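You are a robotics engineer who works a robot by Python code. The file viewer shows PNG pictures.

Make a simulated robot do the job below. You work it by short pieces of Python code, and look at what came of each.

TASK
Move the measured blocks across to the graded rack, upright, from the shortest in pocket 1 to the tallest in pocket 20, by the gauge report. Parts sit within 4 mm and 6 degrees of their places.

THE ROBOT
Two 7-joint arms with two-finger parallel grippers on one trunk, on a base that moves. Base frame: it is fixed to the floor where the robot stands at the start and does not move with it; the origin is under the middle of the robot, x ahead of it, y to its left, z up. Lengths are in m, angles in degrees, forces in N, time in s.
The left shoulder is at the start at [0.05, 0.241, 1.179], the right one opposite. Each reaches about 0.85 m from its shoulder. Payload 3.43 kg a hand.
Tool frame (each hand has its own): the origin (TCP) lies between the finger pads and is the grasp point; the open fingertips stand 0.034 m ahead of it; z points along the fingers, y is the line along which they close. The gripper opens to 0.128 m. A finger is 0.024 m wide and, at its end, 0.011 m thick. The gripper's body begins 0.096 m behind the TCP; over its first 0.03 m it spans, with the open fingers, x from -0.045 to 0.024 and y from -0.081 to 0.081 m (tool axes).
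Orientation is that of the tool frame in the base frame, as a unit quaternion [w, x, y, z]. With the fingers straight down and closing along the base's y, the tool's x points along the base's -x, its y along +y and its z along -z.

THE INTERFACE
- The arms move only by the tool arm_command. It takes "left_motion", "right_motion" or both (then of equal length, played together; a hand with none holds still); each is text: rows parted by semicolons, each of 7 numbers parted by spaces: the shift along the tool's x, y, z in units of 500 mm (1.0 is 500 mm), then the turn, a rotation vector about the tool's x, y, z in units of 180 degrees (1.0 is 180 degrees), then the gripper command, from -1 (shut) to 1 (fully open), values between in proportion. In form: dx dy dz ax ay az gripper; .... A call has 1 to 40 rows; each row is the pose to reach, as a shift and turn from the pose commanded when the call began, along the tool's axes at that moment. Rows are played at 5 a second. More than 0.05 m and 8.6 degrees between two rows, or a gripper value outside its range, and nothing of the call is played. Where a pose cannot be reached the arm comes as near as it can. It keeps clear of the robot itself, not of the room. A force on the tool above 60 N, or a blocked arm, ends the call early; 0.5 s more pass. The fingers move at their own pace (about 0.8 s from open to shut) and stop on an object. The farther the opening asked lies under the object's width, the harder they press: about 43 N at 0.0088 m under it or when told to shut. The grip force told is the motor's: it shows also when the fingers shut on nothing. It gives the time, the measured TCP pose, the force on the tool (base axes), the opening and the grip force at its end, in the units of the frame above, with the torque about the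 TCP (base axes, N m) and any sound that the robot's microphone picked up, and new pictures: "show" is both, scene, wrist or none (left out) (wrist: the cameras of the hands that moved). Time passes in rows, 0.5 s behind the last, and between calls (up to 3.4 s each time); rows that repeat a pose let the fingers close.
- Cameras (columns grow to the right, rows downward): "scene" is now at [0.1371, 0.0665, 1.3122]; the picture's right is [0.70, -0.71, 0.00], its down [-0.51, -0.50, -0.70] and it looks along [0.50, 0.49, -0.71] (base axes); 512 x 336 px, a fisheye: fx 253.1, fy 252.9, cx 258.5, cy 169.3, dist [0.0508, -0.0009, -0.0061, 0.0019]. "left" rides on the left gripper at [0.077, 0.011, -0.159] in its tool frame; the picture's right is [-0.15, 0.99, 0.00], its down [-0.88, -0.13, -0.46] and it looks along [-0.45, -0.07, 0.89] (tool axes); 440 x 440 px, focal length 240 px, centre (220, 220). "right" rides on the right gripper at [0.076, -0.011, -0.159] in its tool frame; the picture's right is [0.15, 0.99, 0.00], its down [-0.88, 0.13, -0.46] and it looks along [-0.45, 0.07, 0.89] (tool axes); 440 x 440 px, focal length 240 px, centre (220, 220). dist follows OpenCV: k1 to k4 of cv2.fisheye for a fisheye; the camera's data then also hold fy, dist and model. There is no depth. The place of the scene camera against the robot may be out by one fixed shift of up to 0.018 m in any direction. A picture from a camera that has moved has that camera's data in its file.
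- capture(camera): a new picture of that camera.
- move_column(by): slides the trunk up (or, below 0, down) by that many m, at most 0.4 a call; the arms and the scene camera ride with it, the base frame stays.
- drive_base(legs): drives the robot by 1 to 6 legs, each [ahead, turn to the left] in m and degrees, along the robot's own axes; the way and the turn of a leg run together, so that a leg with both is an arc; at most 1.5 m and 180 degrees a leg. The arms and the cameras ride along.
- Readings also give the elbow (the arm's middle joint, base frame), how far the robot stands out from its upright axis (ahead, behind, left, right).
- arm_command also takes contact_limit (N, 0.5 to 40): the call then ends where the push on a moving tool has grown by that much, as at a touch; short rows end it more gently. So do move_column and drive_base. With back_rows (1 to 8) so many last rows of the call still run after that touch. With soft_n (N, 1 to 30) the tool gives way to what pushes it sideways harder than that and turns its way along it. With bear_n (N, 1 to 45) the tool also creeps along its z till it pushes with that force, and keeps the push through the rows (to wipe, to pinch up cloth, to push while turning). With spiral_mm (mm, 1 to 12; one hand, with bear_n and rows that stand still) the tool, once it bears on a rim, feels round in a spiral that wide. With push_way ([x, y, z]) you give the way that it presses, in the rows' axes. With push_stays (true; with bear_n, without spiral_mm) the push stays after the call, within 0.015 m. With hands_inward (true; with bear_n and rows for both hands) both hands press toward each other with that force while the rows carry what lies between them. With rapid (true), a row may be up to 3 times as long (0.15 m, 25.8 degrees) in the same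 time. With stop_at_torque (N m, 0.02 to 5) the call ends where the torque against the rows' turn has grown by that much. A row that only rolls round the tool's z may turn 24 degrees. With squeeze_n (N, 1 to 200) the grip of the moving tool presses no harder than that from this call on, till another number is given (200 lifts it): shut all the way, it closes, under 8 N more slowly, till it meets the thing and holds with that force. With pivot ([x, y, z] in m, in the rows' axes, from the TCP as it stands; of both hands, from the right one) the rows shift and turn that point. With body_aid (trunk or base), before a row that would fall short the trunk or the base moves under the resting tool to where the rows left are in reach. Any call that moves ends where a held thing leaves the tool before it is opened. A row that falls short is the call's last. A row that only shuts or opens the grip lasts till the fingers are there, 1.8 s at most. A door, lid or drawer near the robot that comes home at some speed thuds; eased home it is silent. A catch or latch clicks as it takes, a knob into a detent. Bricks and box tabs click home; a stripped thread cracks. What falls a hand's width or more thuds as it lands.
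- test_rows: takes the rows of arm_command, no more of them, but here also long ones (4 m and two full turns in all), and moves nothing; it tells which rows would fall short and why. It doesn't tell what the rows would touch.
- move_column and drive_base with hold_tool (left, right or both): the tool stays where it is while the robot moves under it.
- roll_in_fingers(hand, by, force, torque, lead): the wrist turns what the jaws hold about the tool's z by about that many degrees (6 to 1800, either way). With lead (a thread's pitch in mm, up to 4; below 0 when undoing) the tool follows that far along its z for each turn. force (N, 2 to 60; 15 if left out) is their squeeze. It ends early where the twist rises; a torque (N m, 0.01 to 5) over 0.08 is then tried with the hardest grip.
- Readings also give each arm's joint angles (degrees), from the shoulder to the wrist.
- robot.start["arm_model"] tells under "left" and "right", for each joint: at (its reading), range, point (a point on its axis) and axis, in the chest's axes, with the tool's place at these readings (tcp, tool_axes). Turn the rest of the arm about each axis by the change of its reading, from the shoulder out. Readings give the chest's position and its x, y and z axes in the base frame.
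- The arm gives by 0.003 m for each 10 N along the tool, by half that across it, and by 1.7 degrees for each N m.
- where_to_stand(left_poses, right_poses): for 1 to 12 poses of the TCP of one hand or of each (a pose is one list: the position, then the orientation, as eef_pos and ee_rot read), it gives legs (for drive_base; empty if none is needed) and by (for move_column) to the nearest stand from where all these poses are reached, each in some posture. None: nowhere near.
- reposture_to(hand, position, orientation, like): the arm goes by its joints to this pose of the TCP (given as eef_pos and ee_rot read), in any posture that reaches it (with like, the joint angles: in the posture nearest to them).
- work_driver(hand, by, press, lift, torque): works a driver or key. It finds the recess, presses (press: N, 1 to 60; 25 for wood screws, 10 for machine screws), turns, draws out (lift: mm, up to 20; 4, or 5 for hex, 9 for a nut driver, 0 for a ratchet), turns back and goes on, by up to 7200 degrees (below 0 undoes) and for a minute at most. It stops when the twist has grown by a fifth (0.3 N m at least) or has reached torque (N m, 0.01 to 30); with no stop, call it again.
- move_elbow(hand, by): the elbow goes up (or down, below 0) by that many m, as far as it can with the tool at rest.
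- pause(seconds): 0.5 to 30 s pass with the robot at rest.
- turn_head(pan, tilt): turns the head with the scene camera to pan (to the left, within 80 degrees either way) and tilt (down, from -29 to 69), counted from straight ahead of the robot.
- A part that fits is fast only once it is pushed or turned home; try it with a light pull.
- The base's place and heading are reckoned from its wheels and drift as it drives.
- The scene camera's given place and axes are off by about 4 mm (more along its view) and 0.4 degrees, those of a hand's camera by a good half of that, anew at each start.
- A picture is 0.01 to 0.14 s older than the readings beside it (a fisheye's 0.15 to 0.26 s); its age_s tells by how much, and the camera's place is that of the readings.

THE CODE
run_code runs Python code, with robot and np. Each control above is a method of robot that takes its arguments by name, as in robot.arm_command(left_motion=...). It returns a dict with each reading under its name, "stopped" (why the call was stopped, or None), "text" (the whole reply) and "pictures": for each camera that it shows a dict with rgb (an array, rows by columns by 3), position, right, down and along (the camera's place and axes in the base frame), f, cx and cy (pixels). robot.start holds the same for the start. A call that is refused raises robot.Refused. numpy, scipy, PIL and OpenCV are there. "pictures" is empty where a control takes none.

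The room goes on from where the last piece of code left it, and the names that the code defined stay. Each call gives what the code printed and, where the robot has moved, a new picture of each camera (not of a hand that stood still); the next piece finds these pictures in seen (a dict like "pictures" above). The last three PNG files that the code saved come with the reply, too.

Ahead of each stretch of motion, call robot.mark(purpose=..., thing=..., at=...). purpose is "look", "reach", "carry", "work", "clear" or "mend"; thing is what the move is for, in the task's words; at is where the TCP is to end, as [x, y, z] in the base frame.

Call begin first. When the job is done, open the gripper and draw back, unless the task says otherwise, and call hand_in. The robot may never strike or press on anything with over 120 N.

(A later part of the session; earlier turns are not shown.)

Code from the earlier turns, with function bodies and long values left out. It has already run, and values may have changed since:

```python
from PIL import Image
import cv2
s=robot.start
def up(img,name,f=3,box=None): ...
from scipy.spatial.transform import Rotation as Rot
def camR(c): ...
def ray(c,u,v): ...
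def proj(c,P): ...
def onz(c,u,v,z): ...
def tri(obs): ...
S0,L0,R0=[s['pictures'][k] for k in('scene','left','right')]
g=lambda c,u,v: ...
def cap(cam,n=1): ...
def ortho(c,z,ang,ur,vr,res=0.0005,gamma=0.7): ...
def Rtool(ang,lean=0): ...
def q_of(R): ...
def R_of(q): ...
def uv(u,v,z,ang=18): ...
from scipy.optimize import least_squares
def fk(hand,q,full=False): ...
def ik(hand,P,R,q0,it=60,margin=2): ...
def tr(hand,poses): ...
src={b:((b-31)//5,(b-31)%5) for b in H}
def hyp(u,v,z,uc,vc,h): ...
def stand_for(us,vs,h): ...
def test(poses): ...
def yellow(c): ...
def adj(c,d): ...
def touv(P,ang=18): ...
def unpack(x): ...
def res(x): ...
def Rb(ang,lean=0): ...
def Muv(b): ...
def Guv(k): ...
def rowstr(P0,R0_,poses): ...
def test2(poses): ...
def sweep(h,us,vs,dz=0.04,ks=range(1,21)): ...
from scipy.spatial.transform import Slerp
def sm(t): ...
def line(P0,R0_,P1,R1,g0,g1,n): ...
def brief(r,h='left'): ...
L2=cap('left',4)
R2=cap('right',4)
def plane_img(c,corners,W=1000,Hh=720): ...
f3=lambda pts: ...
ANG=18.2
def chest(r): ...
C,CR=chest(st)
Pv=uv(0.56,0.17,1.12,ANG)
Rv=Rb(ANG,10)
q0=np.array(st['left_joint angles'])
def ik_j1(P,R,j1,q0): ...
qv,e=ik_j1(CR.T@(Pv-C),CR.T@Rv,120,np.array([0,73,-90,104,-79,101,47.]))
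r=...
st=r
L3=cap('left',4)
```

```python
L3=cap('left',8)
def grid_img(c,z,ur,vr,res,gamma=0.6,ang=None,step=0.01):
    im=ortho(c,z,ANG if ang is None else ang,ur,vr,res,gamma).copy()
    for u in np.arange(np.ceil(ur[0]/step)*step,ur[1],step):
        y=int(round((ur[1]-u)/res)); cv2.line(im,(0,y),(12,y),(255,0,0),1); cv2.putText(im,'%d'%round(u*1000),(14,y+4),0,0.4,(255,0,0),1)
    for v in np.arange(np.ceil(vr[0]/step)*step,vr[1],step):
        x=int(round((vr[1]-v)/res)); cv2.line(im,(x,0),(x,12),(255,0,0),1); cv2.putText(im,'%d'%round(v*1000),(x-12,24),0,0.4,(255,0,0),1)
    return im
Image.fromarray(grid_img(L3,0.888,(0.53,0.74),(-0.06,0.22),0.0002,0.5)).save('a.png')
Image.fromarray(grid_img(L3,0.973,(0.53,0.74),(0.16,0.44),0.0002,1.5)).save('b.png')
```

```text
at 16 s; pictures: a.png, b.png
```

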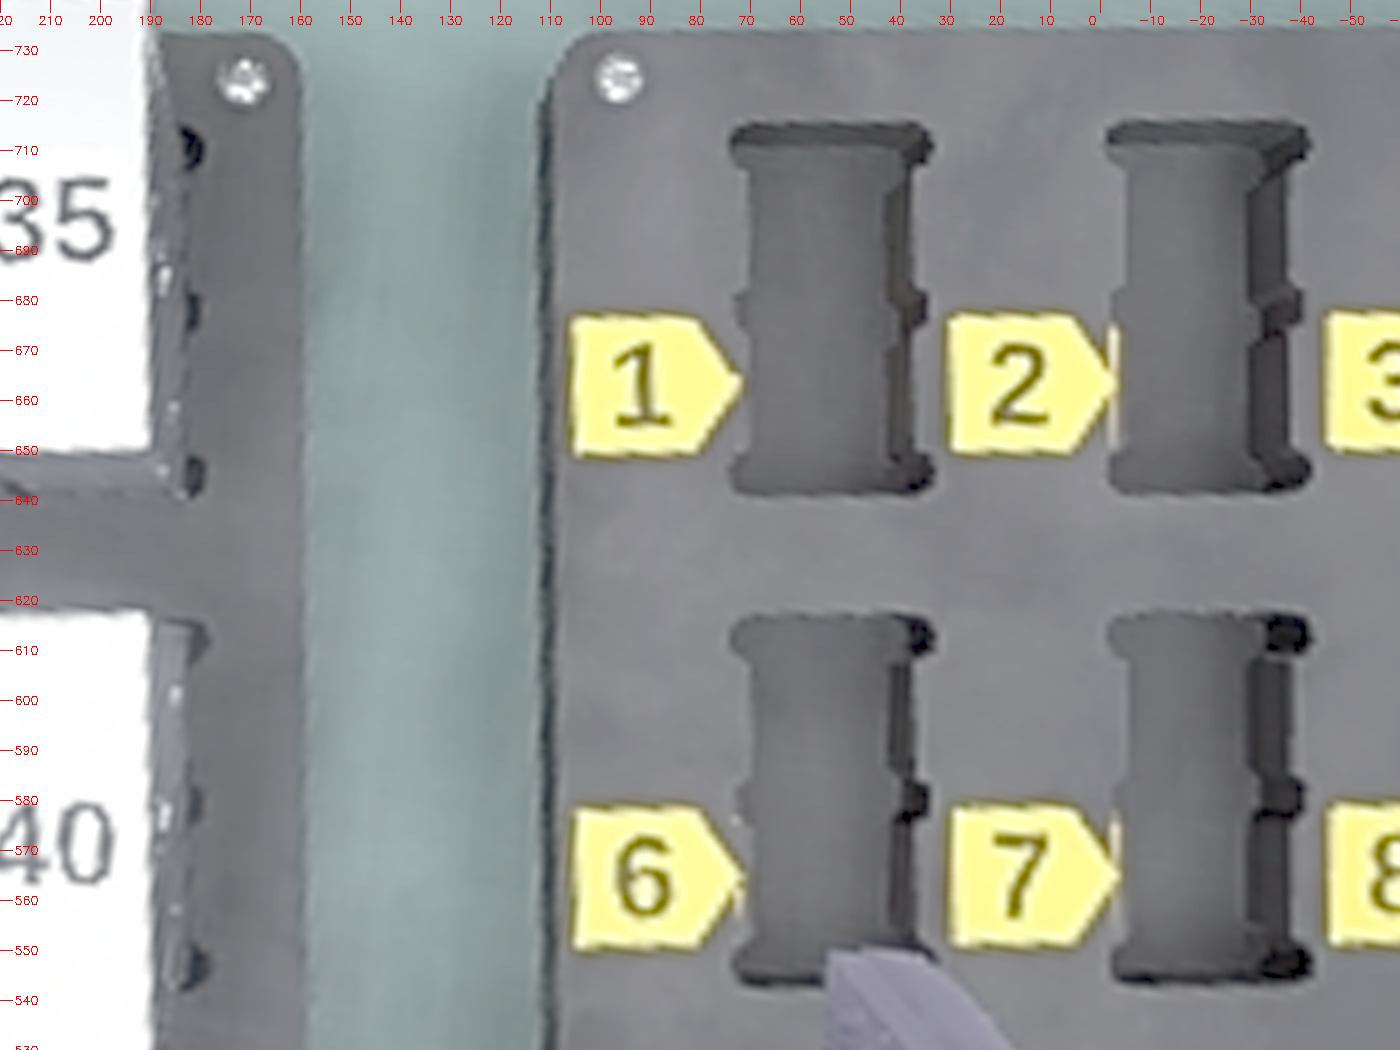

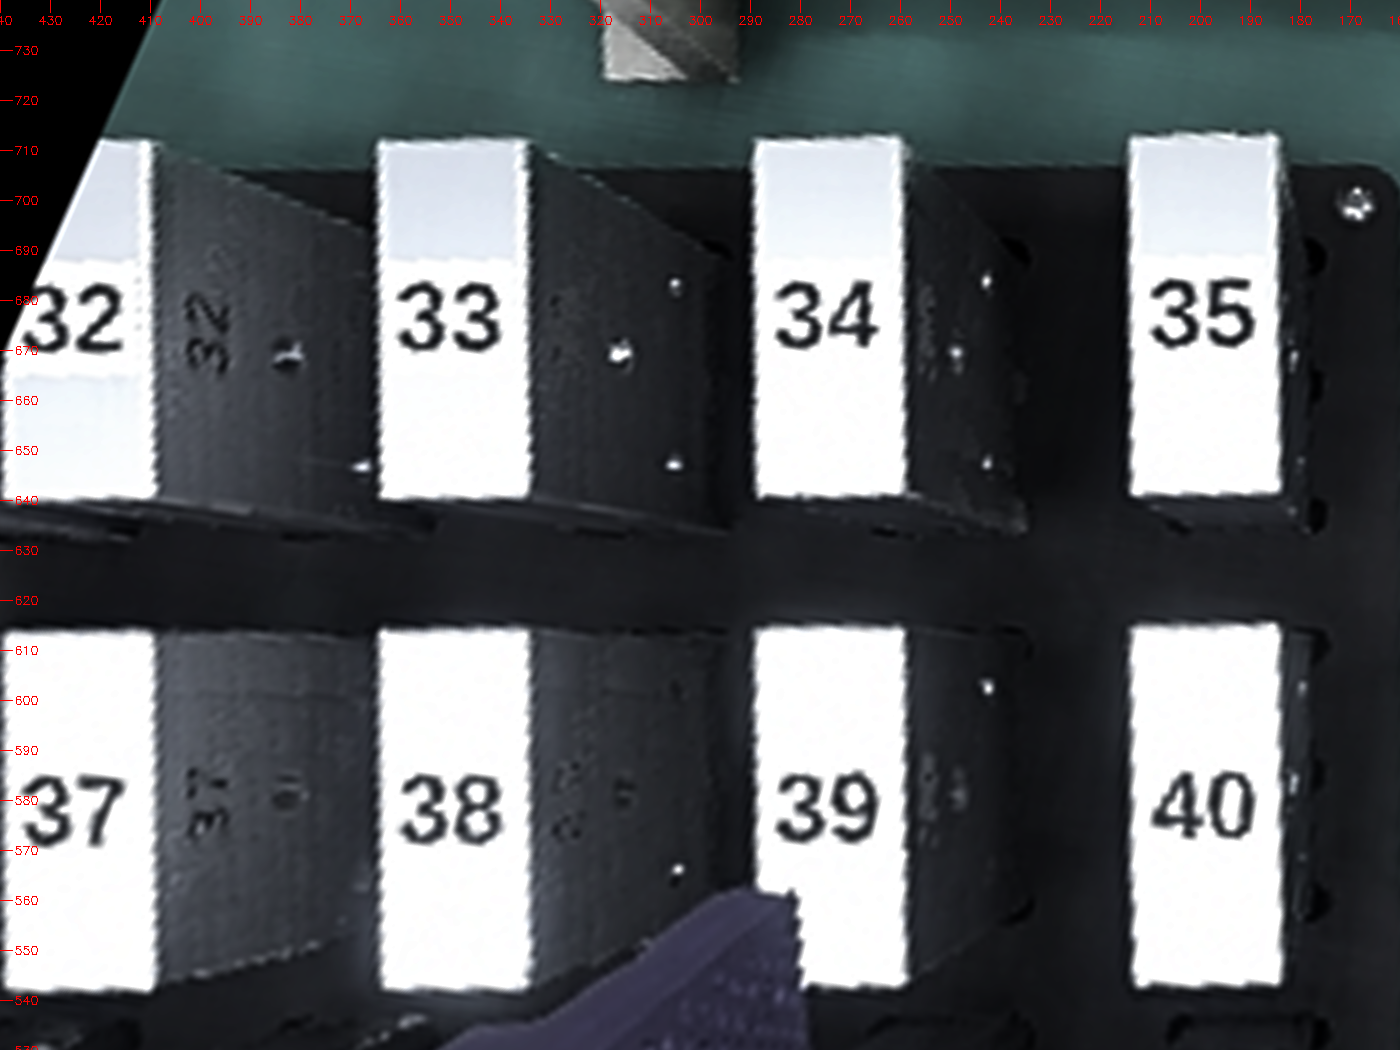

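```python
lib=r'''
import numpy as np, cv2
from scipy import ndimage as ndi
# model: dict of parameters
def rackP(m,rack,r,c,du,dv,dz):
    a=np.radians(m[rack+'a']); x=-m['pu']*(r-1.5)+du; y=-m['pv']*(c-2)+dv
    return np.stack([m[rack+'x']+x*np.cos(a)-y*np.sin(a),m[rack+'y']+x*np.sin(a)+y*np.cos(a),m['z']+dz+0*x],-1)
# edge kinds: name -> function(m,t) giving local (du,dv,dz), outward normal (du,dv), polarity (+1 inside brighter), channel
def ek(m,kind,t):
    a,b=m['bl'],m['bw']; A,B=m['pl'],m['pw']; h=m['bh']; o=0*t
    if kind=='bF': return a+o,t*0.010,h+o,(1,0)
    if kind=='bN': return -a+o,t*0.010,h+o,(-1,0)
    if kind=='bL': return t*0.030,b+o,h+o,(0,1)
    if kind=='bR': return t*0.030,-b+o,h+o,(0,-1)
    if kind=='pF': return A+o,t*0.011,o,(1,0)
    if kind=='pN': return -A+o,t*0.011,o,(-1,0)
    if kind=='pL': return 0.017+t*0.009,B+o,o,(0,1)
    if kind=='pR': return np.sign(t)*0.017+(np.abs(t)-.6)*0.02,-B+o,o,(0,-1)
    if kind=='yF': return m['yu']+m['yh']+o,0.041+t*0.007,o+0.0003,(1,0)
    if kind=='yN': return m['yu']-m['yh']+o,0.041+t*0.007,o+0.0003,(-1,0)
    if kind=='yL': return m['yu']+t*0.010,m['yv']+o,o+0.0003,(0,1)
    if kind=='yA': return m['yu']+0.0075+t*0.003,m['yt']+0.0075*m['ys']+t*0.003*m['ys'],o+0.0003,(0.5,-0.85)
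    if kind=='yB': return m['yu']-0.0075-t*0.003,m['yt']+0.0075*m['ys']+t*0.003*m['ys'],o+0.0003,(-0.5,-0.85)
def occl(m,state,C,P,skip=None):
    bad=np.zeros(len(P),bool)
    for (rack,r,c) in state:
        if (rack,r,c)==skip: continue
        a=np.radians(m[rack+'a']); Rz=np.array([[np.cos(a),-np.sin(a),0],[np.sin(a),np.cos(a),0],[0,0,1]])
        ctr=rackP(m,rack,r,c,np.array(0.),np.array(0.),m['bh']/2); hs=np.array([0.036+.003,0.015+.003,m['bh']/2+.001])
        o=(C-ctr)@Rz; d=(P-C)@Rz
        with np.errstate(all='ignore'):
            t1=(-hs-o)/d; t2=(hs-o)/d
        tn=np.minimum(t1,t2).max(1); tf=np.maximum(t1,t2).min(1)
        bad|=(tn<tf)&(tn<1.0)&(tf>0)
    return bad
def handmask(c,which):
    im=c['rgb'].astype(float); Hh,W=im.shape[:2]
    sm_=cv2.GaussianBlur(im,(0,0),1.2)
    pur=(sm_[...,2]-sm_[...,1]>15)&(sm_[...,0]-sm_[...,1]>1)&(sm_[...,1]<170)
    pur=ndi.binary_dilation(ndi.binary_opening(pur,iterations=1),iterations=5)
    yy,xx=np.mgrid[:Hh,:W]
    if which=='left': pur|=yy>292-xx*(292-243)/440.
    if which=='right': pur|=yy>248+xx*(297-248)/440.
    return pur
def edge_search(ch,p,n,pol,rng):
    ts=np.arange(-rng,rng+.01,0.25); q=p[:,None,:]+ts[None,:,None]*n[:,None,:]
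    tg=np.stack([-n[:,1],n[:,0]],1)
    prof=sum(ndi.map_coordinates(ch,[(q+k*tg[:,None,:])[...,1],(q+k*tg[:,None,:])[...,0]],order=1,mode='nearest') for k in(-1,-.5,0,.5,1))/5
    gr=-pol*ndi.gaussian_filter1d(prof,2.0,axis=1,order=1,mode='nearest')*4
    j=gr.argmax(1); i=np.arange(len(p)); ok=(j>0)&(j<len(ts)-1); j=np.clip(j,1,len(ts)-2)
    a,b,c_=gr[i,j-1],gr[i,j],gr[i,j+1]
    with np.errstate(all='ignore'): off=np.nan_to_num(0.5*(a-c_)/(a-2*b+c_))
    return ts[j]+off*0.25,b,ok
def measure(m,c,which,state,rng=3,extra=None):
    im=c['rgb'].astype(float); gray=im.mean(2); yel=(im[...,0]+im[...,1])/2
    mask=handmask(c,which)
    if extra is not None: mask=mask|extra
    Hh,W=gray.shape; out=[]
    for rack in 'MG':
      for r in range(4):
        for cc in range(5):
            p0=proj(c,rackP(m,rack,r,cc,np.array([0.]),np.array([0.]),0.04))[0]
            if not(-60<p0[0]<W+60 and -60<p0[1]<Hh+60): continue
            kinds=['bF','bN','bL','bR'] if (rack,r,cc) in state else ['pF','pN','pL','pR']
            if rack=='G': kinds=kinds+['yF','yN','yL','yA','yB']
            for kind in kinds:
                t=np.linspace(-1,1,6 if kind in('bL','bR','pR') else 3)
                du,dv,dz,nn=ek(m,kind,t); P=rackP(m,rack,r,cc,du,dv,dz)
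                if ((P-c['position'])@c['along']).min()<0.05: continue
                p=proj(c,P); d2=ek(m,kind,t+0.01); tg=proj(c,rackP(m,rack,r,cc,*d2[:3]))-p
                n=np.stack([-tg[:,1],tg[:,0]],1); n/=np.linalg.norm(n,axis=1)[:,None]
                po=proj(c,rackP(m,rack,r,cc,du+nn[0]*.001,dv+nn[1]*.001,dz))-p
                n*=np.sign((n*po).sum(1))[:,None]
                ok=(p[:,0]>5)&(p[:,0]<W-6)&(p[:,1]>5)&(p[:,1]<Hh-6)
                if not ok.any(): continue
                pi=np.clip(p.round().astype(int),0,[W-1,Hh-1]); ok&=~mask[pi[:,1],pi[:,0]]
                ok&=~occl(m,state,c['position'],P,(rack,r,cc) if kind[0]=='b' else None)
                if not ok.any(): continue
                off,g,k2=edge_search(yel if kind[0]=='y' else gray,p,n,-1 if kind[0]=='p' else 1,rng)
                ok&=k2&(g>{'b':25,'p':9,'y':25}[kind[0]])
                for i in np.nonzero(ok)[0]: out.append((rack,r,cc,kind,t[i],p[i]+off[i]*n[i],n[i]))
    return out
def group(ms):
    G={}
    for rack,r,cc,kind,t,p,n in ms: G.setdefault((rack,kind),[]).append((r,cc,t,*p,*n))
    return {k:np.array(v) for k,v in G.items()}
def eres(m,c,G):
    out=[]
    for (rack,kind),A in G.items():
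        du,dv,dz,_=ek(m,kind,A[:,2]); p=proj(c,rackP(m,rack,A[:,0],A[:,1],du,dv,dz))
        out.append(((p-A[:,3:5])*A[:,5:7]).sum(1))
    return np.concatenate(out) if out else np.zeros(0)
def tooladj(c,d):
    # d: shift in camera axes, turn in camera axes
    Rm=camR(c); return adj(c,np.r_[Rm@d[:3],Rm@d[3:6]])
'''
exec(lib)
Gc=uv(0.677-1.5*0.098,0.0525-0.15,0,ANG); Mc=uv(0.677-1.5*0.098,0.199+0.15,0,ANG)
m=dict(Gx=Gc[0],Gy=Gc[1],Ga=ANG,Mx=Mc[0],My=Mc[1],Ma=ANG,z=0.888,pu=0.098,pv=0.075,bl=0.036,bw=0.015,bh=0.085,pl=0.0372,pw=0.0162,yu=-0.0155,yh=0.0143,yv=0.0515,yt=0.0172,ys=0.65)
state={('M',r_,c_) for r_ in range(4) for c_ in range(5)}
def overlay(c,m,ms=None,f=3,name='a.png',state_=None):
    im=cv2.resize(((c['rgb']/255.)**0.7*255).astype(np.uint8),None,fx=f,fy=f,interpolation=cv2.INTER_CUBIC)
    for rack in 'MG':
        for r in range(4):
            for cc in range(5):
                b=(rack,r,cc) in (state if state_ is None else state_)
                a_,b_,h=(m['bl'],m['bw'],m['bh']) if b else (m['pl'],m['pw'],0)
                P=rackP(m,rack,r,cc,np.array([a_,a_,-a_,-a_]),np.array([b_,-b_,-b_,b_]),h)
                if ((P-c['position'])@c['along']).min()<0.03: continue
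                p=(proj(c,P)+.5)*f-.5
                cv2.polylines(im,[(p*16).astype(np.int32)],True,(255,0,0) if b else (0,255,0),1,cv2.LINE_AA,4)
    for x in ms or []: cv2.circle(im,tuple(((x[5]+.5)*f-.5).round().astype(int)),2,(0,128,255),-1)
    Image.fromarray(im).save(name)
for nm,c,w in (('a',L3,'left'),('b',L2,'left'),('c',R2,'right')):
    ms=measure(m,c,w,state,4); print(len(ms),np.std(eres(m,c,group(ms)))); overlay(c,m,ms,name=nm+'.png')
```

```text
481 0.8081830831471768
362 2.0622608343073563
147 1.7902281578345398
at 16 s; pictures: a.png, b.png, c.png
```

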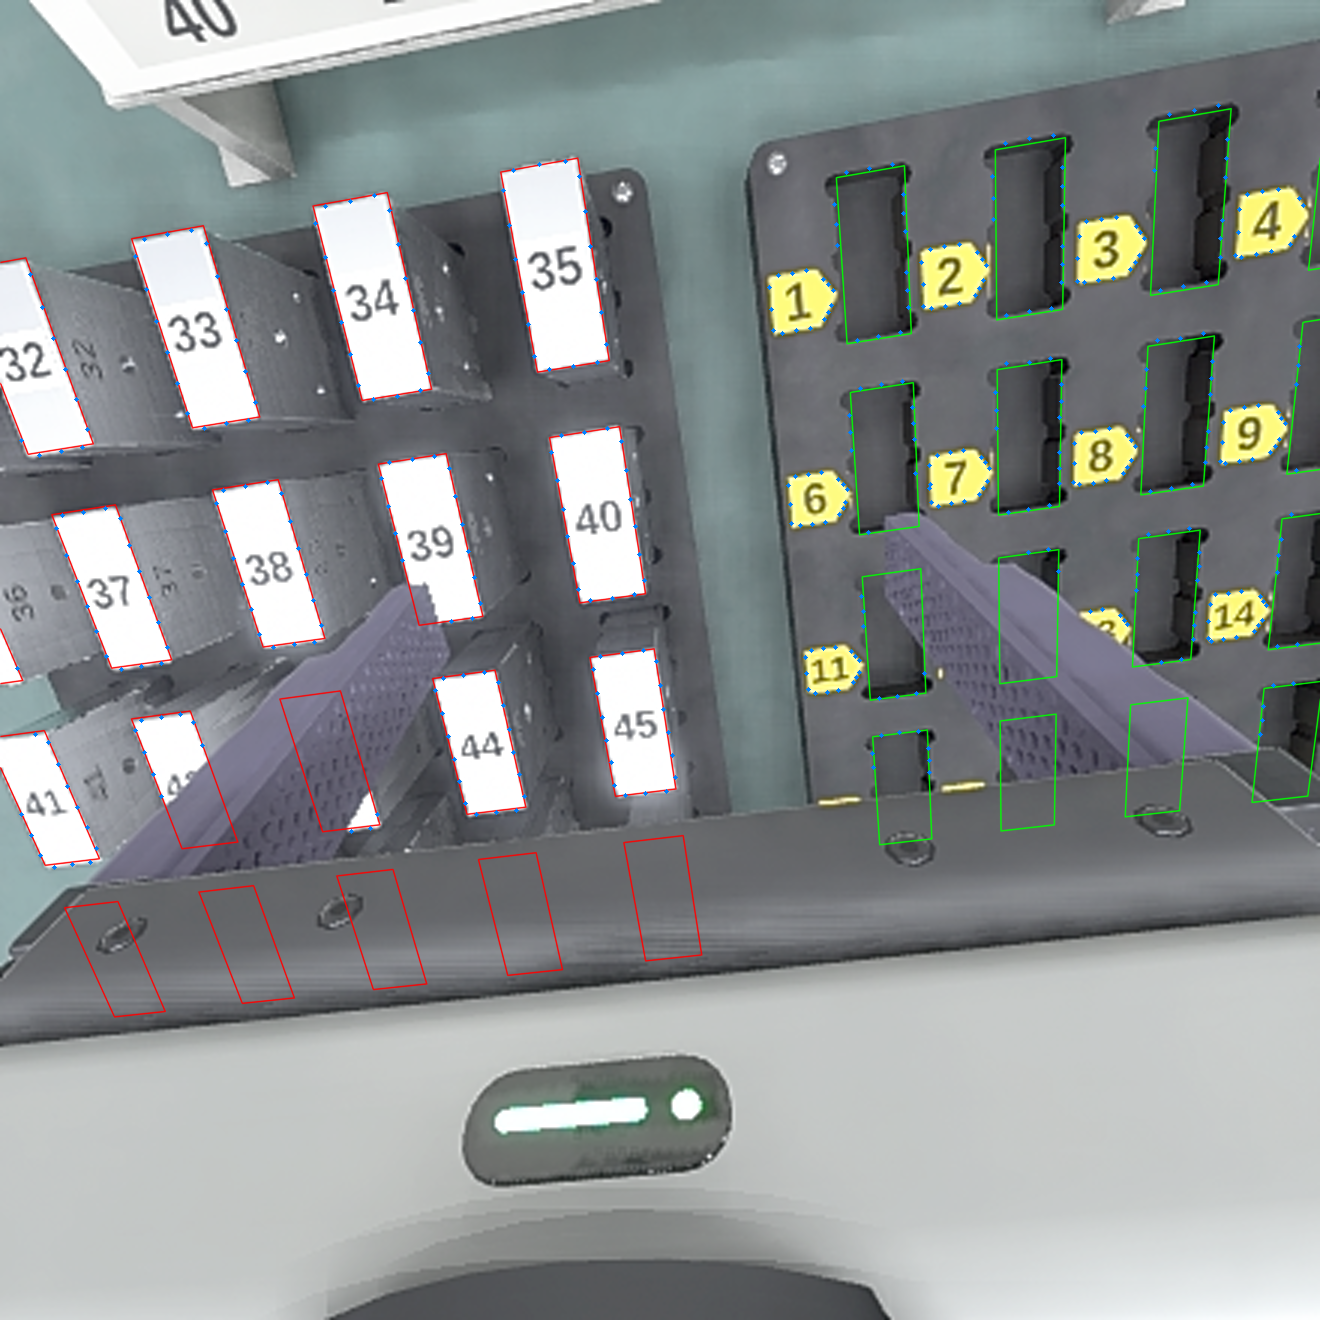

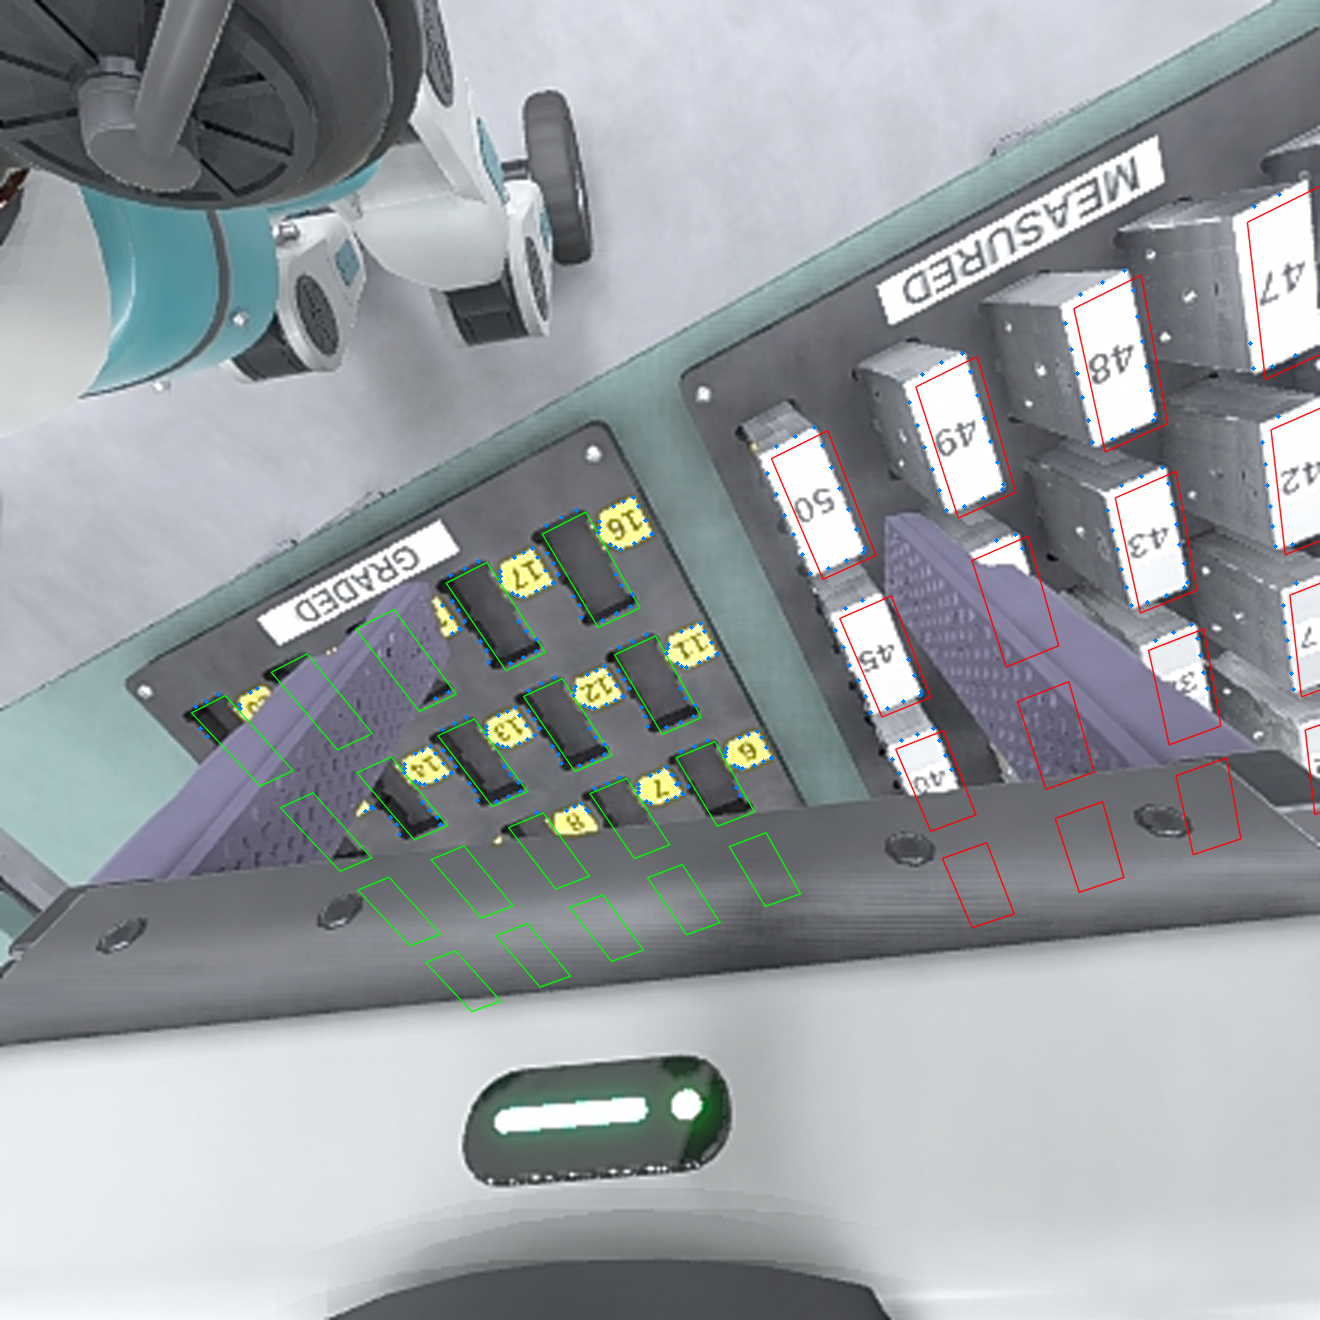

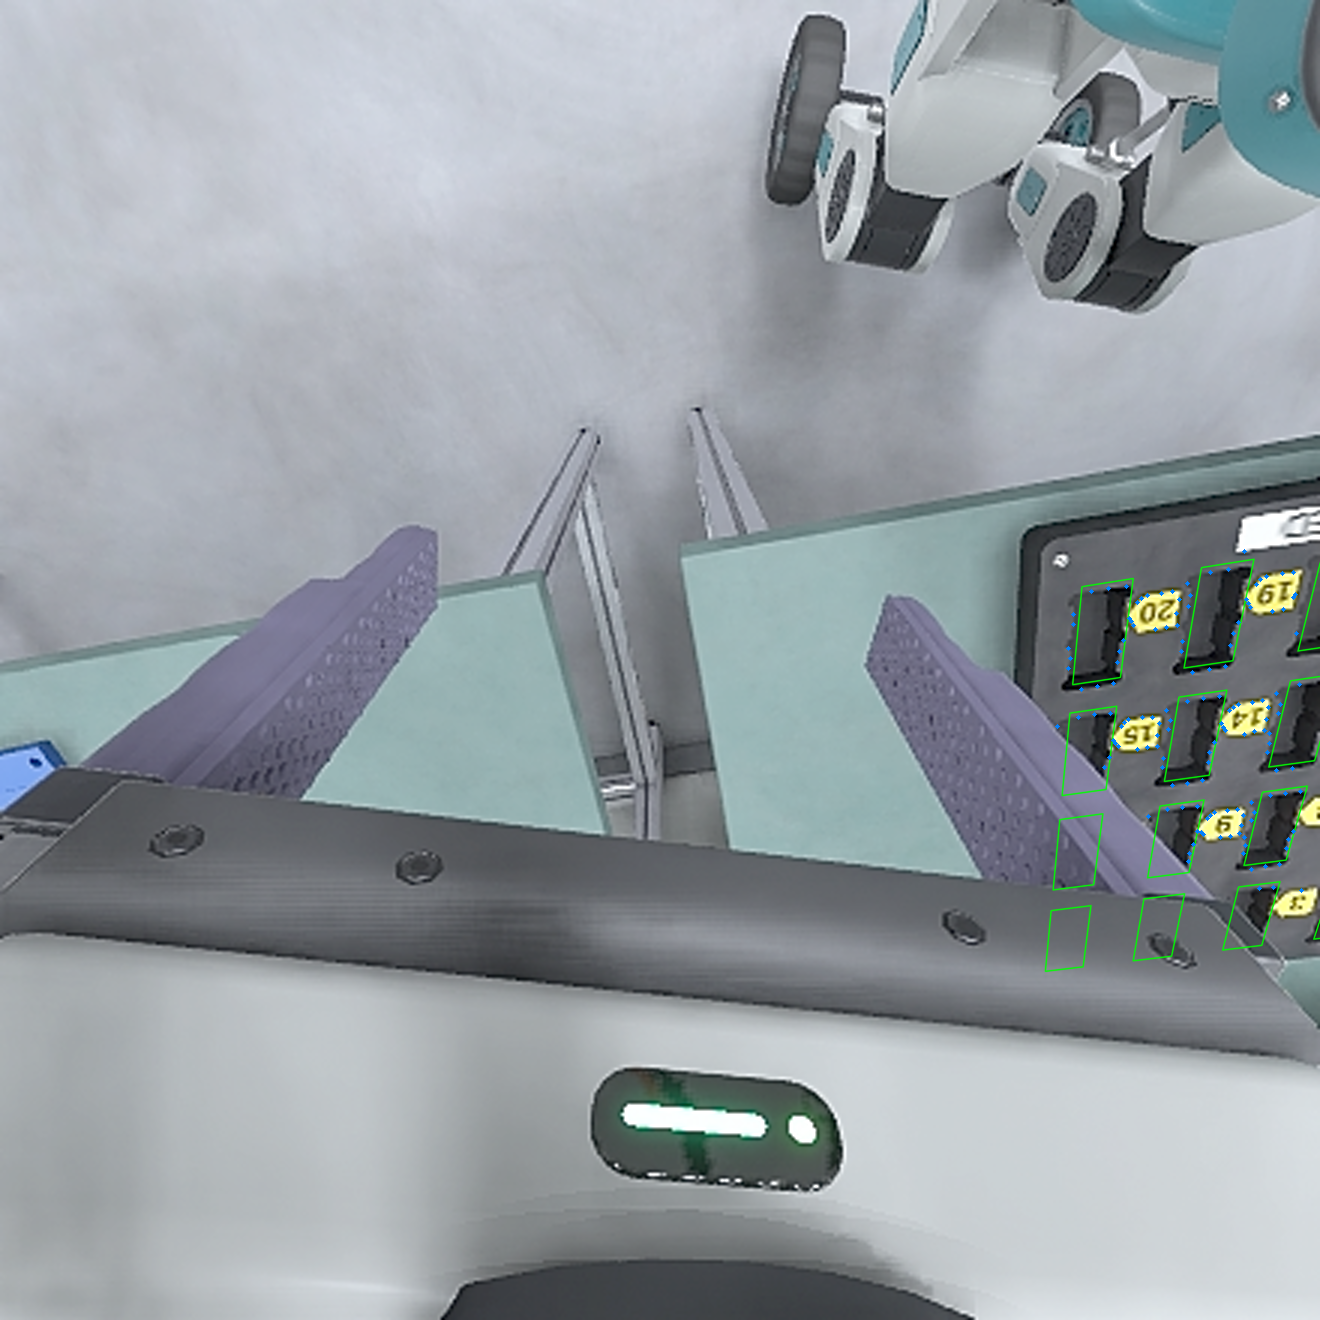

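```python
lib2=r'''
def drifted(c,d):
    # planar drift of the base frame
    R=Rot.from_euler('z',d[2]).as_matrix(); c=dict(c); c['position']=R@c['position']+np.r_[d[:2],0]
    for k in('right','down','along'): c[k]=R@c[k]
    return c
def solve_cam(m,c,which,state,rngs=(5,3,2),extra=None):
    d=np.zeros(6)
    for rng in rngs:
        G=group(measure(m,tooladj(c,d),which,state,rng,extra))
        o=least_squares(lambda d:np.r_[eres(m,tooladj(c,d),G)/0.3,d/np.r_[[.005]*3,[.01]*3]],d,loss='cauchy',x_scale=0.001); d=o.x
    return d,G,np.median(np.abs(eres(m,tooladj(c,d),G)))
def BA(m,IM,free,mount,sp=0.0004,sr=0.0012):
    nf=len(free); n=len(IM)
    def un(x):
        mm=dict(m); mm.update(zip(free,x[:nf])); mo={'left':x[nf:nf+6],'right':x[nf+6:nf+12]}; dr=x[nf+12:nf+15]
        cs=[]
        for i,I in enumerate(IM):
            c=tooladj(I['c'],mo[I['w']]+x[nf+15+6*i:nf+21+6*i])
            cs.append(drifted(c,dr) if I.get('old') else c)
        return mm,mo,dr,cs
    def f(x):
        mm,mo,dr,cs=un(x); r=[]
        for I,c in zip(IM,cs):
            e=eres(mm,c,I['G'])/0.5; r.append(np.sign(e)*np.sqrt(np.log1p((e/0.8)**2))*0.8)
        sh=np.r_[[.002]*3,[.004]*3]
        r+=[mo['left']/sh,mo['right']/sh,dr/0.02,x[nf+15:]/np.tile(np.r_[[sp]*3,[sr]*3],n)]
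        return np.concatenate(r)
    x0=np.r_[[m[k] for k in free],mount['left'],mount['right'],mount.get('dr',np.zeros(3)),np.zeros(6*n)]
    xs=np.r_[[0.1 if k in('Ga','Ma','ys') else 0.001 for k in free],np.ones(15+6*n)*0.001]
    o=least_squares(f,x0,x_scale=xs,max_nfev=25); mm,mo,dr,cs=un(o.x)
    sd=np.sqrt(np.diag(np.linalg.pinv(o.jac.T@o.jac)))
    mo['dr']=dr
    return mm,mo,cs,o.x[nf+15:].reshape(n,6),sd
'''
exec(lib2)
IM=[dict(c=L3,w='left'),dict(c=L2,w='left'),dict(c=R2,w='right'),dict(c=L0,w='left',old=1),dict(c=R0,w='right',old=1)]
for I in IM:
    I['state']=set(state)
    d,G,e=solve_cam(m,I['c'],I['w'],state,(6,5,3,2)); I['G']=G; print(d,e,sum(len(v) for v in G.values()))
mount={'left':np.zeros(6),'right':np.zeros(6)}
for it in range(2):
    m,mount,cs,pn,sd=BA(m,IM,list(m),mount)
    for I,c in zip(IM,cs): I['G']=group(measure(m,c,I['w'],I['state'],2)); 
print({k:(round(float(v),5),round(float(e),5)) for (k,v),e in zip(m.items(),sd)}); print(mount,sd[len(m):len(m)+6]); print(pn*1000)
print([np.median(np.abs(eres(m,c,I['G']))) for I,c in zip(IM,cs)])
```

```text
[-0.0001  0.0011  0.0001  0.0024 -0.0006  0.0052] 0.24084635211588798 483
[ 0.0072  0.0035 -0.0006  0.0044 -0.0046  0.0019] 0.14914261621841587 371
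[ 0.0019 -0.0023 -0.0036  0.0048 -0.0004  0.0005] 0.16884857461004518 162
[ 0.0085  0.0017  0.0001  0.0011 -0.0027 -0.0009] 0.11904295735696521 276
[ 0.0006  0.0019 -0.0028  0.0068  0.0077  0.001 ] 0.222412911500413 551
{'Gx': (0.53397, 0.00071), 'Gy': (0.07208, 0.0006), 'Ga': (18.49801, 0.11886), 'Mx': (0.39265, 0.00066), 'My': (0.49382, 0.00074), 'Ma': (18.5145, 0.1219), 'z': (0.88813, 0.0018), 'pu': (0.09788, 0.00024), 'pv': (0.07497, 0.00018), 'bl': (0.03596, 0.00011), 'bw': (0.01506, 6e-05), 'bh': (0.08425, 0.00035), 'pl': (0.03727, 0.00012), 'pw': (0.01634, 7e-05), 'yu': (-0.01495, 0.0001), 'yh': (0.01343, 7e-05), 'yv': (0.05126, 0.00016), 'yt': (0.01851, 0.00026), 'ys': (0.67926, 0.03103)}
{'left': array([ 0.0025,  0.0016,  0.0019,  0.001 ,  0.0001, -0.0015]), 'right': array([ 0.0002, -0.0015, -0.002 ,  0.0025,  0.0022, -0.0013]), 'dr': array([0.0011, 0.    , 0.0044])} [0.0005 0.0008 0.0013 0.001  0.0011 0.002 ]
[[ 0.042  -0.0075  0.0385 -0.0786 -0.9364  0.8183]
 [ 0.0664  0.0644 -0.1277 -0.0124  0.4888 -0.4795]
 [-0.0231 -0.0857  0.1346  0.5415 -0.4629 -0.9166]
 [-0.0076  0.0065  0.1669  0.1768  0.4581 -0.478 ]
 [ 0.0313  0.0238 -0.2138 -0.3133  0.6648  0.7992]]
[np.float64(0.09213973491131847), np.float64(0.09318447599649332), np.float64(0.10644231364771917), np.float64(0.092176711938461), np.float64(0.10220634262822881)]
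at 16 s; pictures: none, as the robot has not moved
```

```python
lib3=r'''
ZG=0.062   # TCP above rack top at the grasp
GOPEN=-0.19
def cell(rack,r,c,dz): return rackP(m,rack,r,c,np.array(0.),np.array(0.),dz)
def Mcell(b): return ('M',)+src[b]
def Gcell(k): return ('G',(k-1)//5,(k-1)%5)
def rounded(pts,rads):
    pts=[np.array(p,float) for p in pts]; out=[pts[0]]
    for i in range(1,len(pts)-1):
        a,b,c=pts[i-1],pts[i],pts[i+1]; la,lc=np.linalg.norm(b-a),np.linalg.norm(c-b)
        ra,rc=rads[i-1]; ra=min(ra,la*(1 if i==1 else .5)); rc=min(rc,lc*(1 if i==len(pts)-2 else .5))
        p,q=b+(a-b)/la*ra,b+(c-b)/lc*rc
        for t in np.linspace(0,1,30): out.append((1-t)**2*p+2*t*(1-t)*b+t*t*q)
    out.append(pts[-1]); out=np.array(out)
    s_=np.r_[0,np.cumsum(np.linalg.norm(np.diff(out,axis=0),axis=1))]; k=np.r_[True,np.diff(s_)>1e-7]
    ss=np.linspace(0,s_[-1],max(int(s_[-1]/0.001),10))
    return np.stack([np.interp(ss,s_[k],out[k,j]) for j in range(3)],1),ss
def timed(X,ss,vmax=0.235,acc=0.35,an=0.6,cap_=None):
    ds=ss[1]-ss[0]; d1=np.gradient(X,ds,axis=0); kap=ndi.uniform_filter1d(np.linalg.norm(np.gradient(d1,ds,axis=0),axis=1),9)
    v=np.minimum(vmax,np.sqrt(an/np.maximum(kap,1e-6)))
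    if cap_ is not None: v=np.minimum(v,cap_(ss))
    v[0]=v[-1]=0.0
    for i in range(1,len(v)): v[i]=min(v[i],np.sqrt(v[i-1]**2+2*acc*ds))
    for i in range(len(v)-2,-1,-1): v[i]=min(v[i],np.sqrt(v[i+1]**2+2*acc*ds))
    t=np.r_[0,np.cumsum(2*ds/(v[1:]+v[:-1]))]; n=int(np.ceil(t[-1]/0.2))
    sq=np.interp(np.arange(1,n+1)/n*t[-1],t,ss)
    return np.stack([np.interp(sq,ss,X[:,j]) for j in range(3)],1)
def with_rot(Xs,P0,R0_,R1,g0,g1):
    hd=np.r_[0,np.cumsum(np.linalg.norm(np.diff(np.vstack([P0,Xs])[:,:2],axis=0),axis=1))][1:]
    fr=hd/hd[-1] if hd[-1]>0.02 else np.arange(1,len(Xs)+1)/len(Xs)
    sl=Slerp([0,1],Rot.from_matrix([R0_,R1]))
    return [(P,sl(min(f,1)).as_matrix(),g0+(g1-g0)*f) for P,f in zip(Xs,fr)]
def play(rows,check=True,**kw):
    global CP,CRm,st
    txt=rowstr(CP,CRm,rows)
    if check:
        t=robot.test_rows(left_motion=txt)['text']
        if 'every row is in reach' not in t: raise RuntimeError(t)
    r=robot.arm_command(left_motion=txt,**kw); st=r
    if r['stopped']: CP,CRm=np.array(r['left_eef_pos']),R_of(r['left_ee_rot']); print('STOPPED',r['stopped'])
    else: CP,CRm=np.array(rows[-1][0]),rows[-1][1]
    e=np.array(r['left_eef_pos'])-rows[-1][0]; er=np.degrees(Rot.from_matrix(R_of(r['left_ee_rot'])@rows[-1][1].T).as_rotvec())
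    extra=[l for l in r['text'].split('\n') if l.split(':')[0] not in KNOWN]
    print(' t%.1f n%d err(mm)'%(r['t'],len(rows)),np.round(touv(e,m['Ga'])*1000,1),'deg',np.round(touv(er,m['Ga']),2),'F',np.round(touv(np.array(r['left_contact_force']),m['Ga']),1),'T',np.round(touv(np.array(r['left_torque']),m['Ga']),2),'w',r['left_gripper_width'],r['left_finger_force'],extra or '')
    return r
def tcp_from_cam(c):
    # true tool pose from a fitted camera pose
    R=camR(c)@CAMR.T; return c['position']-R@CAMP,R
def look(n=3,extra=None,st_=None):
    c0=cap('left',n); c=tooladj(c0,mount['left'])
    d,G,e=solve_cam(m,c,'left',state if st_ is None else st_,(3,2),extra)
    return c0,tooladj(c,d),G,e
'''
exec(lib3)
KNOWN={l.split(':')[0] for l in s['text'].split('\n')}|{'stopped'}
# camera in the tool frame as told (mean over readings), then with the fitted mount
def cam_in_tool(c,r):
    R=R_of(r['left_ee_rot']); return R.T@(c['position']-np.array(r['left_eef_pos'])),R.T@camR(c)
print(cam_in_tool(L3,st),cam_in_tool(L0,s))
CP,CRm=Pv.copy(),Rv.copy()
b=34; Pg=cell(*Mcell(b),ZG); Rg=Rb(m['Ma'],10); Ph=Pg+[0,0,0.075]
X,ss=rounded([CP,Ph+[0,0,0.04],Ph],[(0.1,0.035)])
rows=with_rot(timed(X,ss),CP,CRm,Rg,1,GOPEN)
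robot.mark(purpose='reach',thing='block 34',at=list(Pg))
r=play(rows); print(r['text'])
L4=cap('left',4); print(cam_in_tool(L4,r))
d,G,e=solve_cam(m,tooladj(L4,mount['left']),'left',state,(4,2)); print(d*1000,e)
overlay(tooladj(L4,mount['left']),m)
```

```text
(array([ 0.0762,  0.01  , -0.1601]), array([[-0.1457, -0.8813, -0.4496],
       [ 0.9894, -0.13  , -0.0661],
       [-0.0001, -0.4544,  0.8909]])) (array([ 0.0781,  0.0123, -0.1591]), array([[-0.1464, -0.8792, -0.4534],
       [ 0.9892, -0.1299, -0.0674],
       [ 0.0004, -0.4584,  0.8888]]))
 t17.9 n8 err(mm) [-0.7  0.7  1.7] deg [ 0.16  0.21 -0.12] F [ 0.1 -0.3 -0.7] T [ 0.03 -0.02 -0.01] w 0.0521 0.0 ["left joints allow a turn about the tool's z of: [190.0, -150.0]"]
t: 17.9
left_eef_pos: [0.5548, 0.4698, 1.0268]
left_ee_rot: [-0.015, 0.983, 0.159, 0.084]
left_contact_force: [0.2, -0.2, -0.7]
left_torque: [0.03, -0.01, -0.01]
left_gripper_width: 0.0521
left_finger_force: 0.0
left_joint angles: [101.4, 72.2, -90.3, 74.8, -93.2, 92.0, 20.8]
left_elbow: [0.2189, 0.4536, 1.2028]
right_eef_pos: [0.3569, -0.4298, 1.1695]
right_ee_rot: [0.0, 0.002, 1.0, 0.001]
right_contact_force: [0.6, 0.4, 0.5]
right_torque: [-0.01, 0.0, 0.03]
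right_gripper_width: 0.128
right_finger_force: 0.0
right_joint angles: [153.6, 73.4, -114.4, 116.4, -56.9, 114.9, -133.4]
right_elbow: [0.1602, -0.6116, 1.2692]
left joints allow a turn about the tool's z of: [190.0, -150.0]
trunk travel left (down, up): [-0.348, 0.053]
robot x, y, heading: [0.0598, -0.0784, -0.3]
stands out: [0.563, 0.28, 0.614, 0.6]
chest position: [0.0584, -0.0788, 1.1787]
chest axes: [[1.0, -0.0034, 0.0], [0.0034, 1.0, 0.0], [0.0, 0.0, 1.0]]
head pan, tilt: [26.1, 44.0]
(array([ 0.0747,  0.0111, -0.1578]), array([[-0.1457, -0.8805, -0.4509],
       [ 0.9893, -0.129 , -0.0679],
       [ 0.0016, -0.456 ,  0.89  ]]))
[-0.9857  0.0175 -2.0423  3.0869 -0.513   0.4078] 0.1494106227898063
at 18 s; pictures: scene, left, a.png
```

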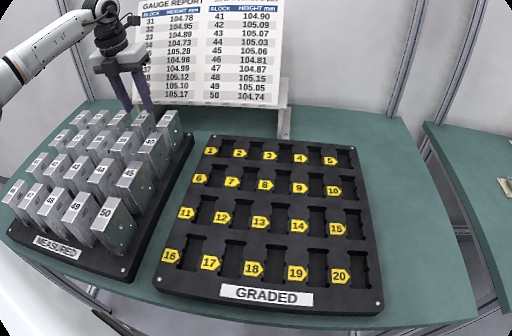

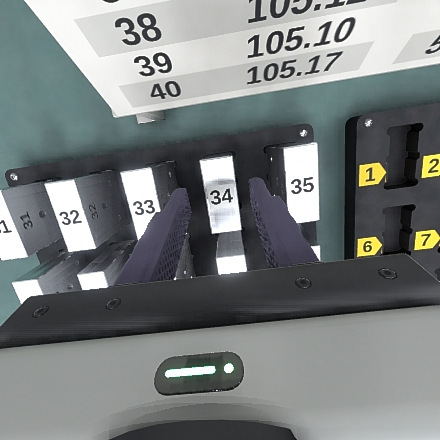

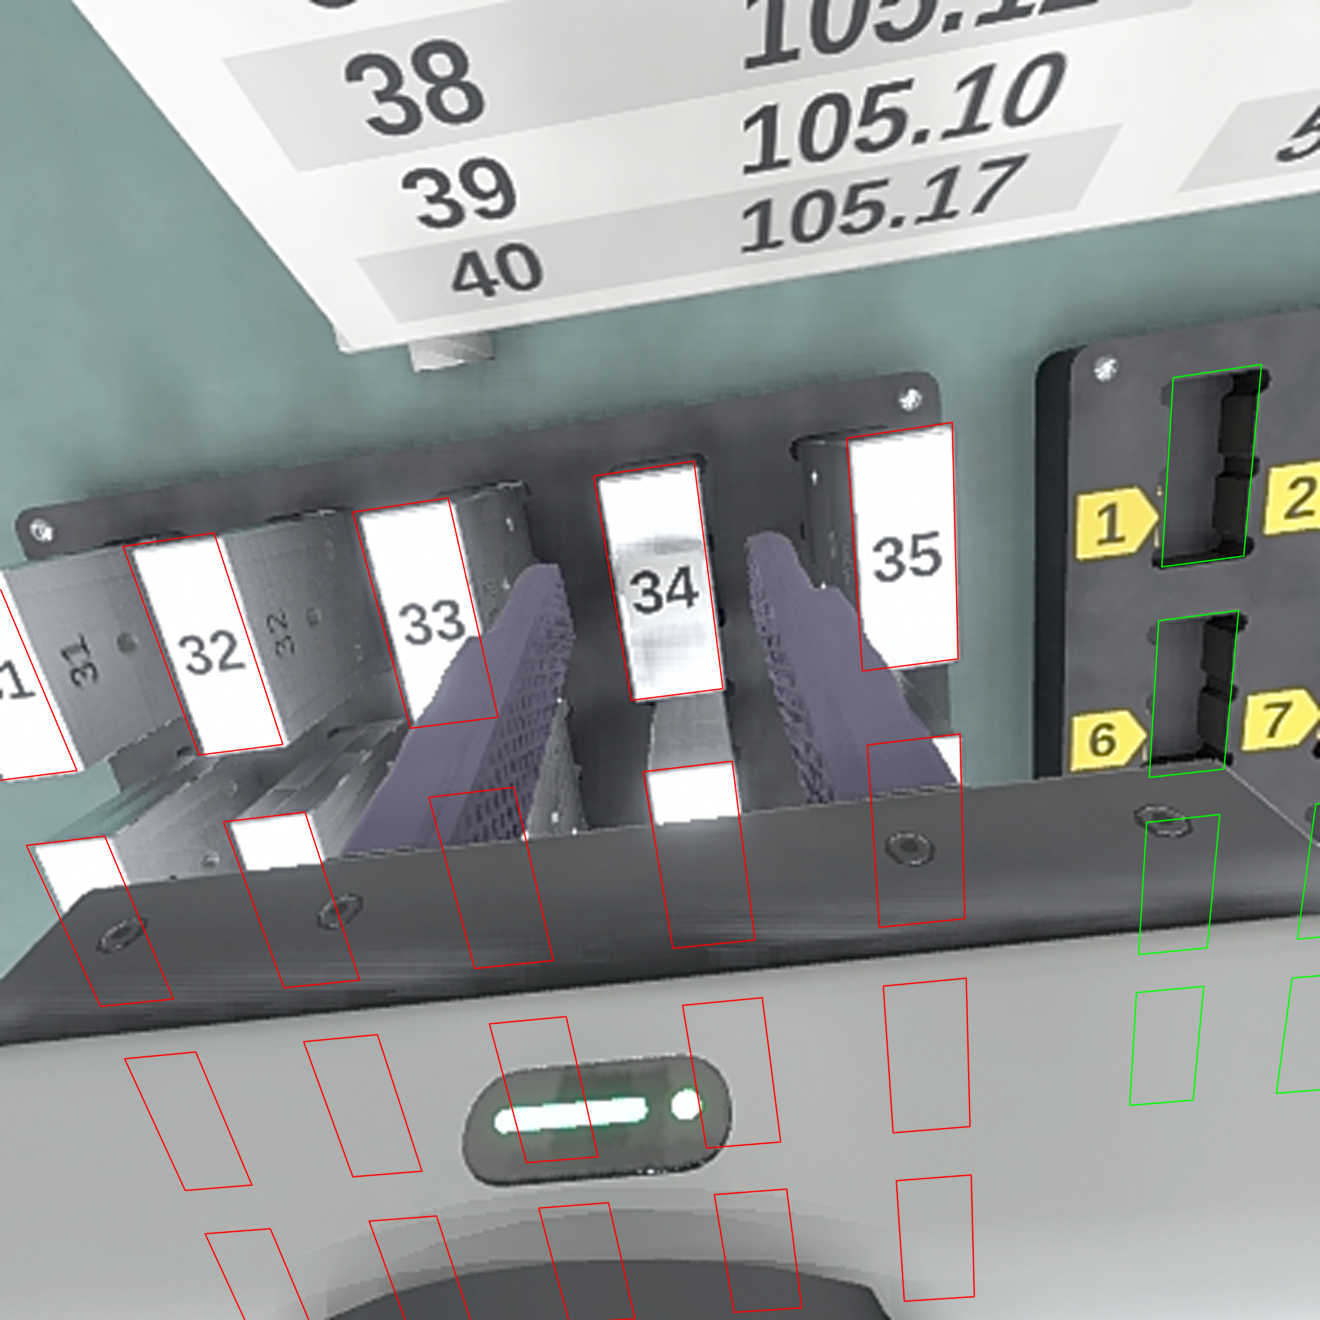

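```python
KNOWN|={"left joints allow a turn about the tool's z of"}
IM.append(dict(c=L4,w='left',state=set(state),G=G))
m,mount,cs,pn,sd=BA(m,IM,list(m),mount,0.001,0.002)
print({k:round(float(v),5) for k,v in m.items()}); print(mount['left']*1000); print(pn*1000)
tolds=[cam_in_tool(L0,s),cam_in_tool(L4,st)]
CAMP0=np.array([0.077,0.011,-0.159]); CAMR0=Rot.from_matrix([t[1] for t in tolds]).mean().as_matrix()
CAMP=CAMP0+CAMR0@mount['left'][:3]; CAMR=CAMR0@Rot.from_rotvec(mount['left'][3:]).as_matrix(); print(CAMP)
def report(c,tag=''):
    P,R=tcp_from_cam(c)
    print(' ',tag,'seen-cmd mm',np.round(touv(P-CP,m['Ga'])*1000,1),'deg',np.round(touv(np.degrees(Rot.from_matrix(R@CRm.T).as_rotvec()),m['Ga']),2))
report(cs[-1])
LOG=[dict(tag='hover34',CP=CP,CR=CRm,r={k:v for k,v in st.items() if k!='pictures'},c=L4,state=set(state))]
Pg=cell(*Mcell(b),ZG); Rg=Rb(m['Ma'],10)
X,ss=rounded([CP,Pg],[]); rows=with_rot(timed(X,ss,acc=0.3),CP,CRm,Rg,GOPEN,GOPEN)+[(Pg,Rg,GOPEN),(Pg,Rg,-1)]
r=play(rows)
c0,c,G,e=look(4); report(c); print(e,sum(len(v) for v in G.values()))
LOG.append(dict(tag='grip34',CP=CP,CR=CRm,r={k:v for k,v in st.items() if k!='pictures'},c=c0,state=set(state)))
overlay(c,m)
```

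```text
{'Gx': 0.53381, 'Gy': 0.07172, 'Ga': 18.50708, 'Mx': 0.39229, 'My': 0.49391, 'Ma': 18.5161, 'z': 0.88745, 'pu': 0.09801, 'pv': 0.07505, 'bl': 0.03597, 'bw': 0.01502, 'bh': 0.08448, 'pl': 0.03731, 'pw': 0.01637, 'yu': -0.01498, 'yh': 0.01343, 'yv': 0.05131, 'yt': 0.01855, 'ys': 0.67922}
[ 1.9762  1.426   1.4184  1.6806  0.073  -1.6298]
[[ 0.6829  0.3006  0.7587 -0.8108 -1.075   0.7653]
 [ 0.2572  0.0751  0.1798  0.0463  0.6942 -0.6361]
 [-0.0913 -0.3199  0.2592  0.7278 -0.2653 -1.2824]
 [ 0.1416  0.0839  0.6265  0.0056  0.791  -0.7128]
 [-0.03   -0.1018 -0.6483 -0.1497  0.8865  0.9036]
 [-0.5885 -0.1036 -1.2107  1.1786 -0.3929  0.1763]]
[ 0.0748  0.0127 -0.1584]
   seen-cmd mm [-1.8  1.2  1.1] deg [ 0.19  0.06 -0.12]
 t20.4 n8 err(mm) [-0.7 -1.3 -0.5] deg [ 0.15  0.21 -0.01] F [-0.4  2.3  0.6] T [0.05 0.02 0.01] w 0.0297 43.4 ['left_mean force: [-0.27, 0.6, 0.18]', 'right_mean force: [0.09, 0.07, 0.04]']
   seen-cmd mm [-1.2 -0.9 -0.7] deg [-0.37 -0.06 -0.03]
0.15950506215950447 43
at 20 s; pictures: scene, left, a.png
```

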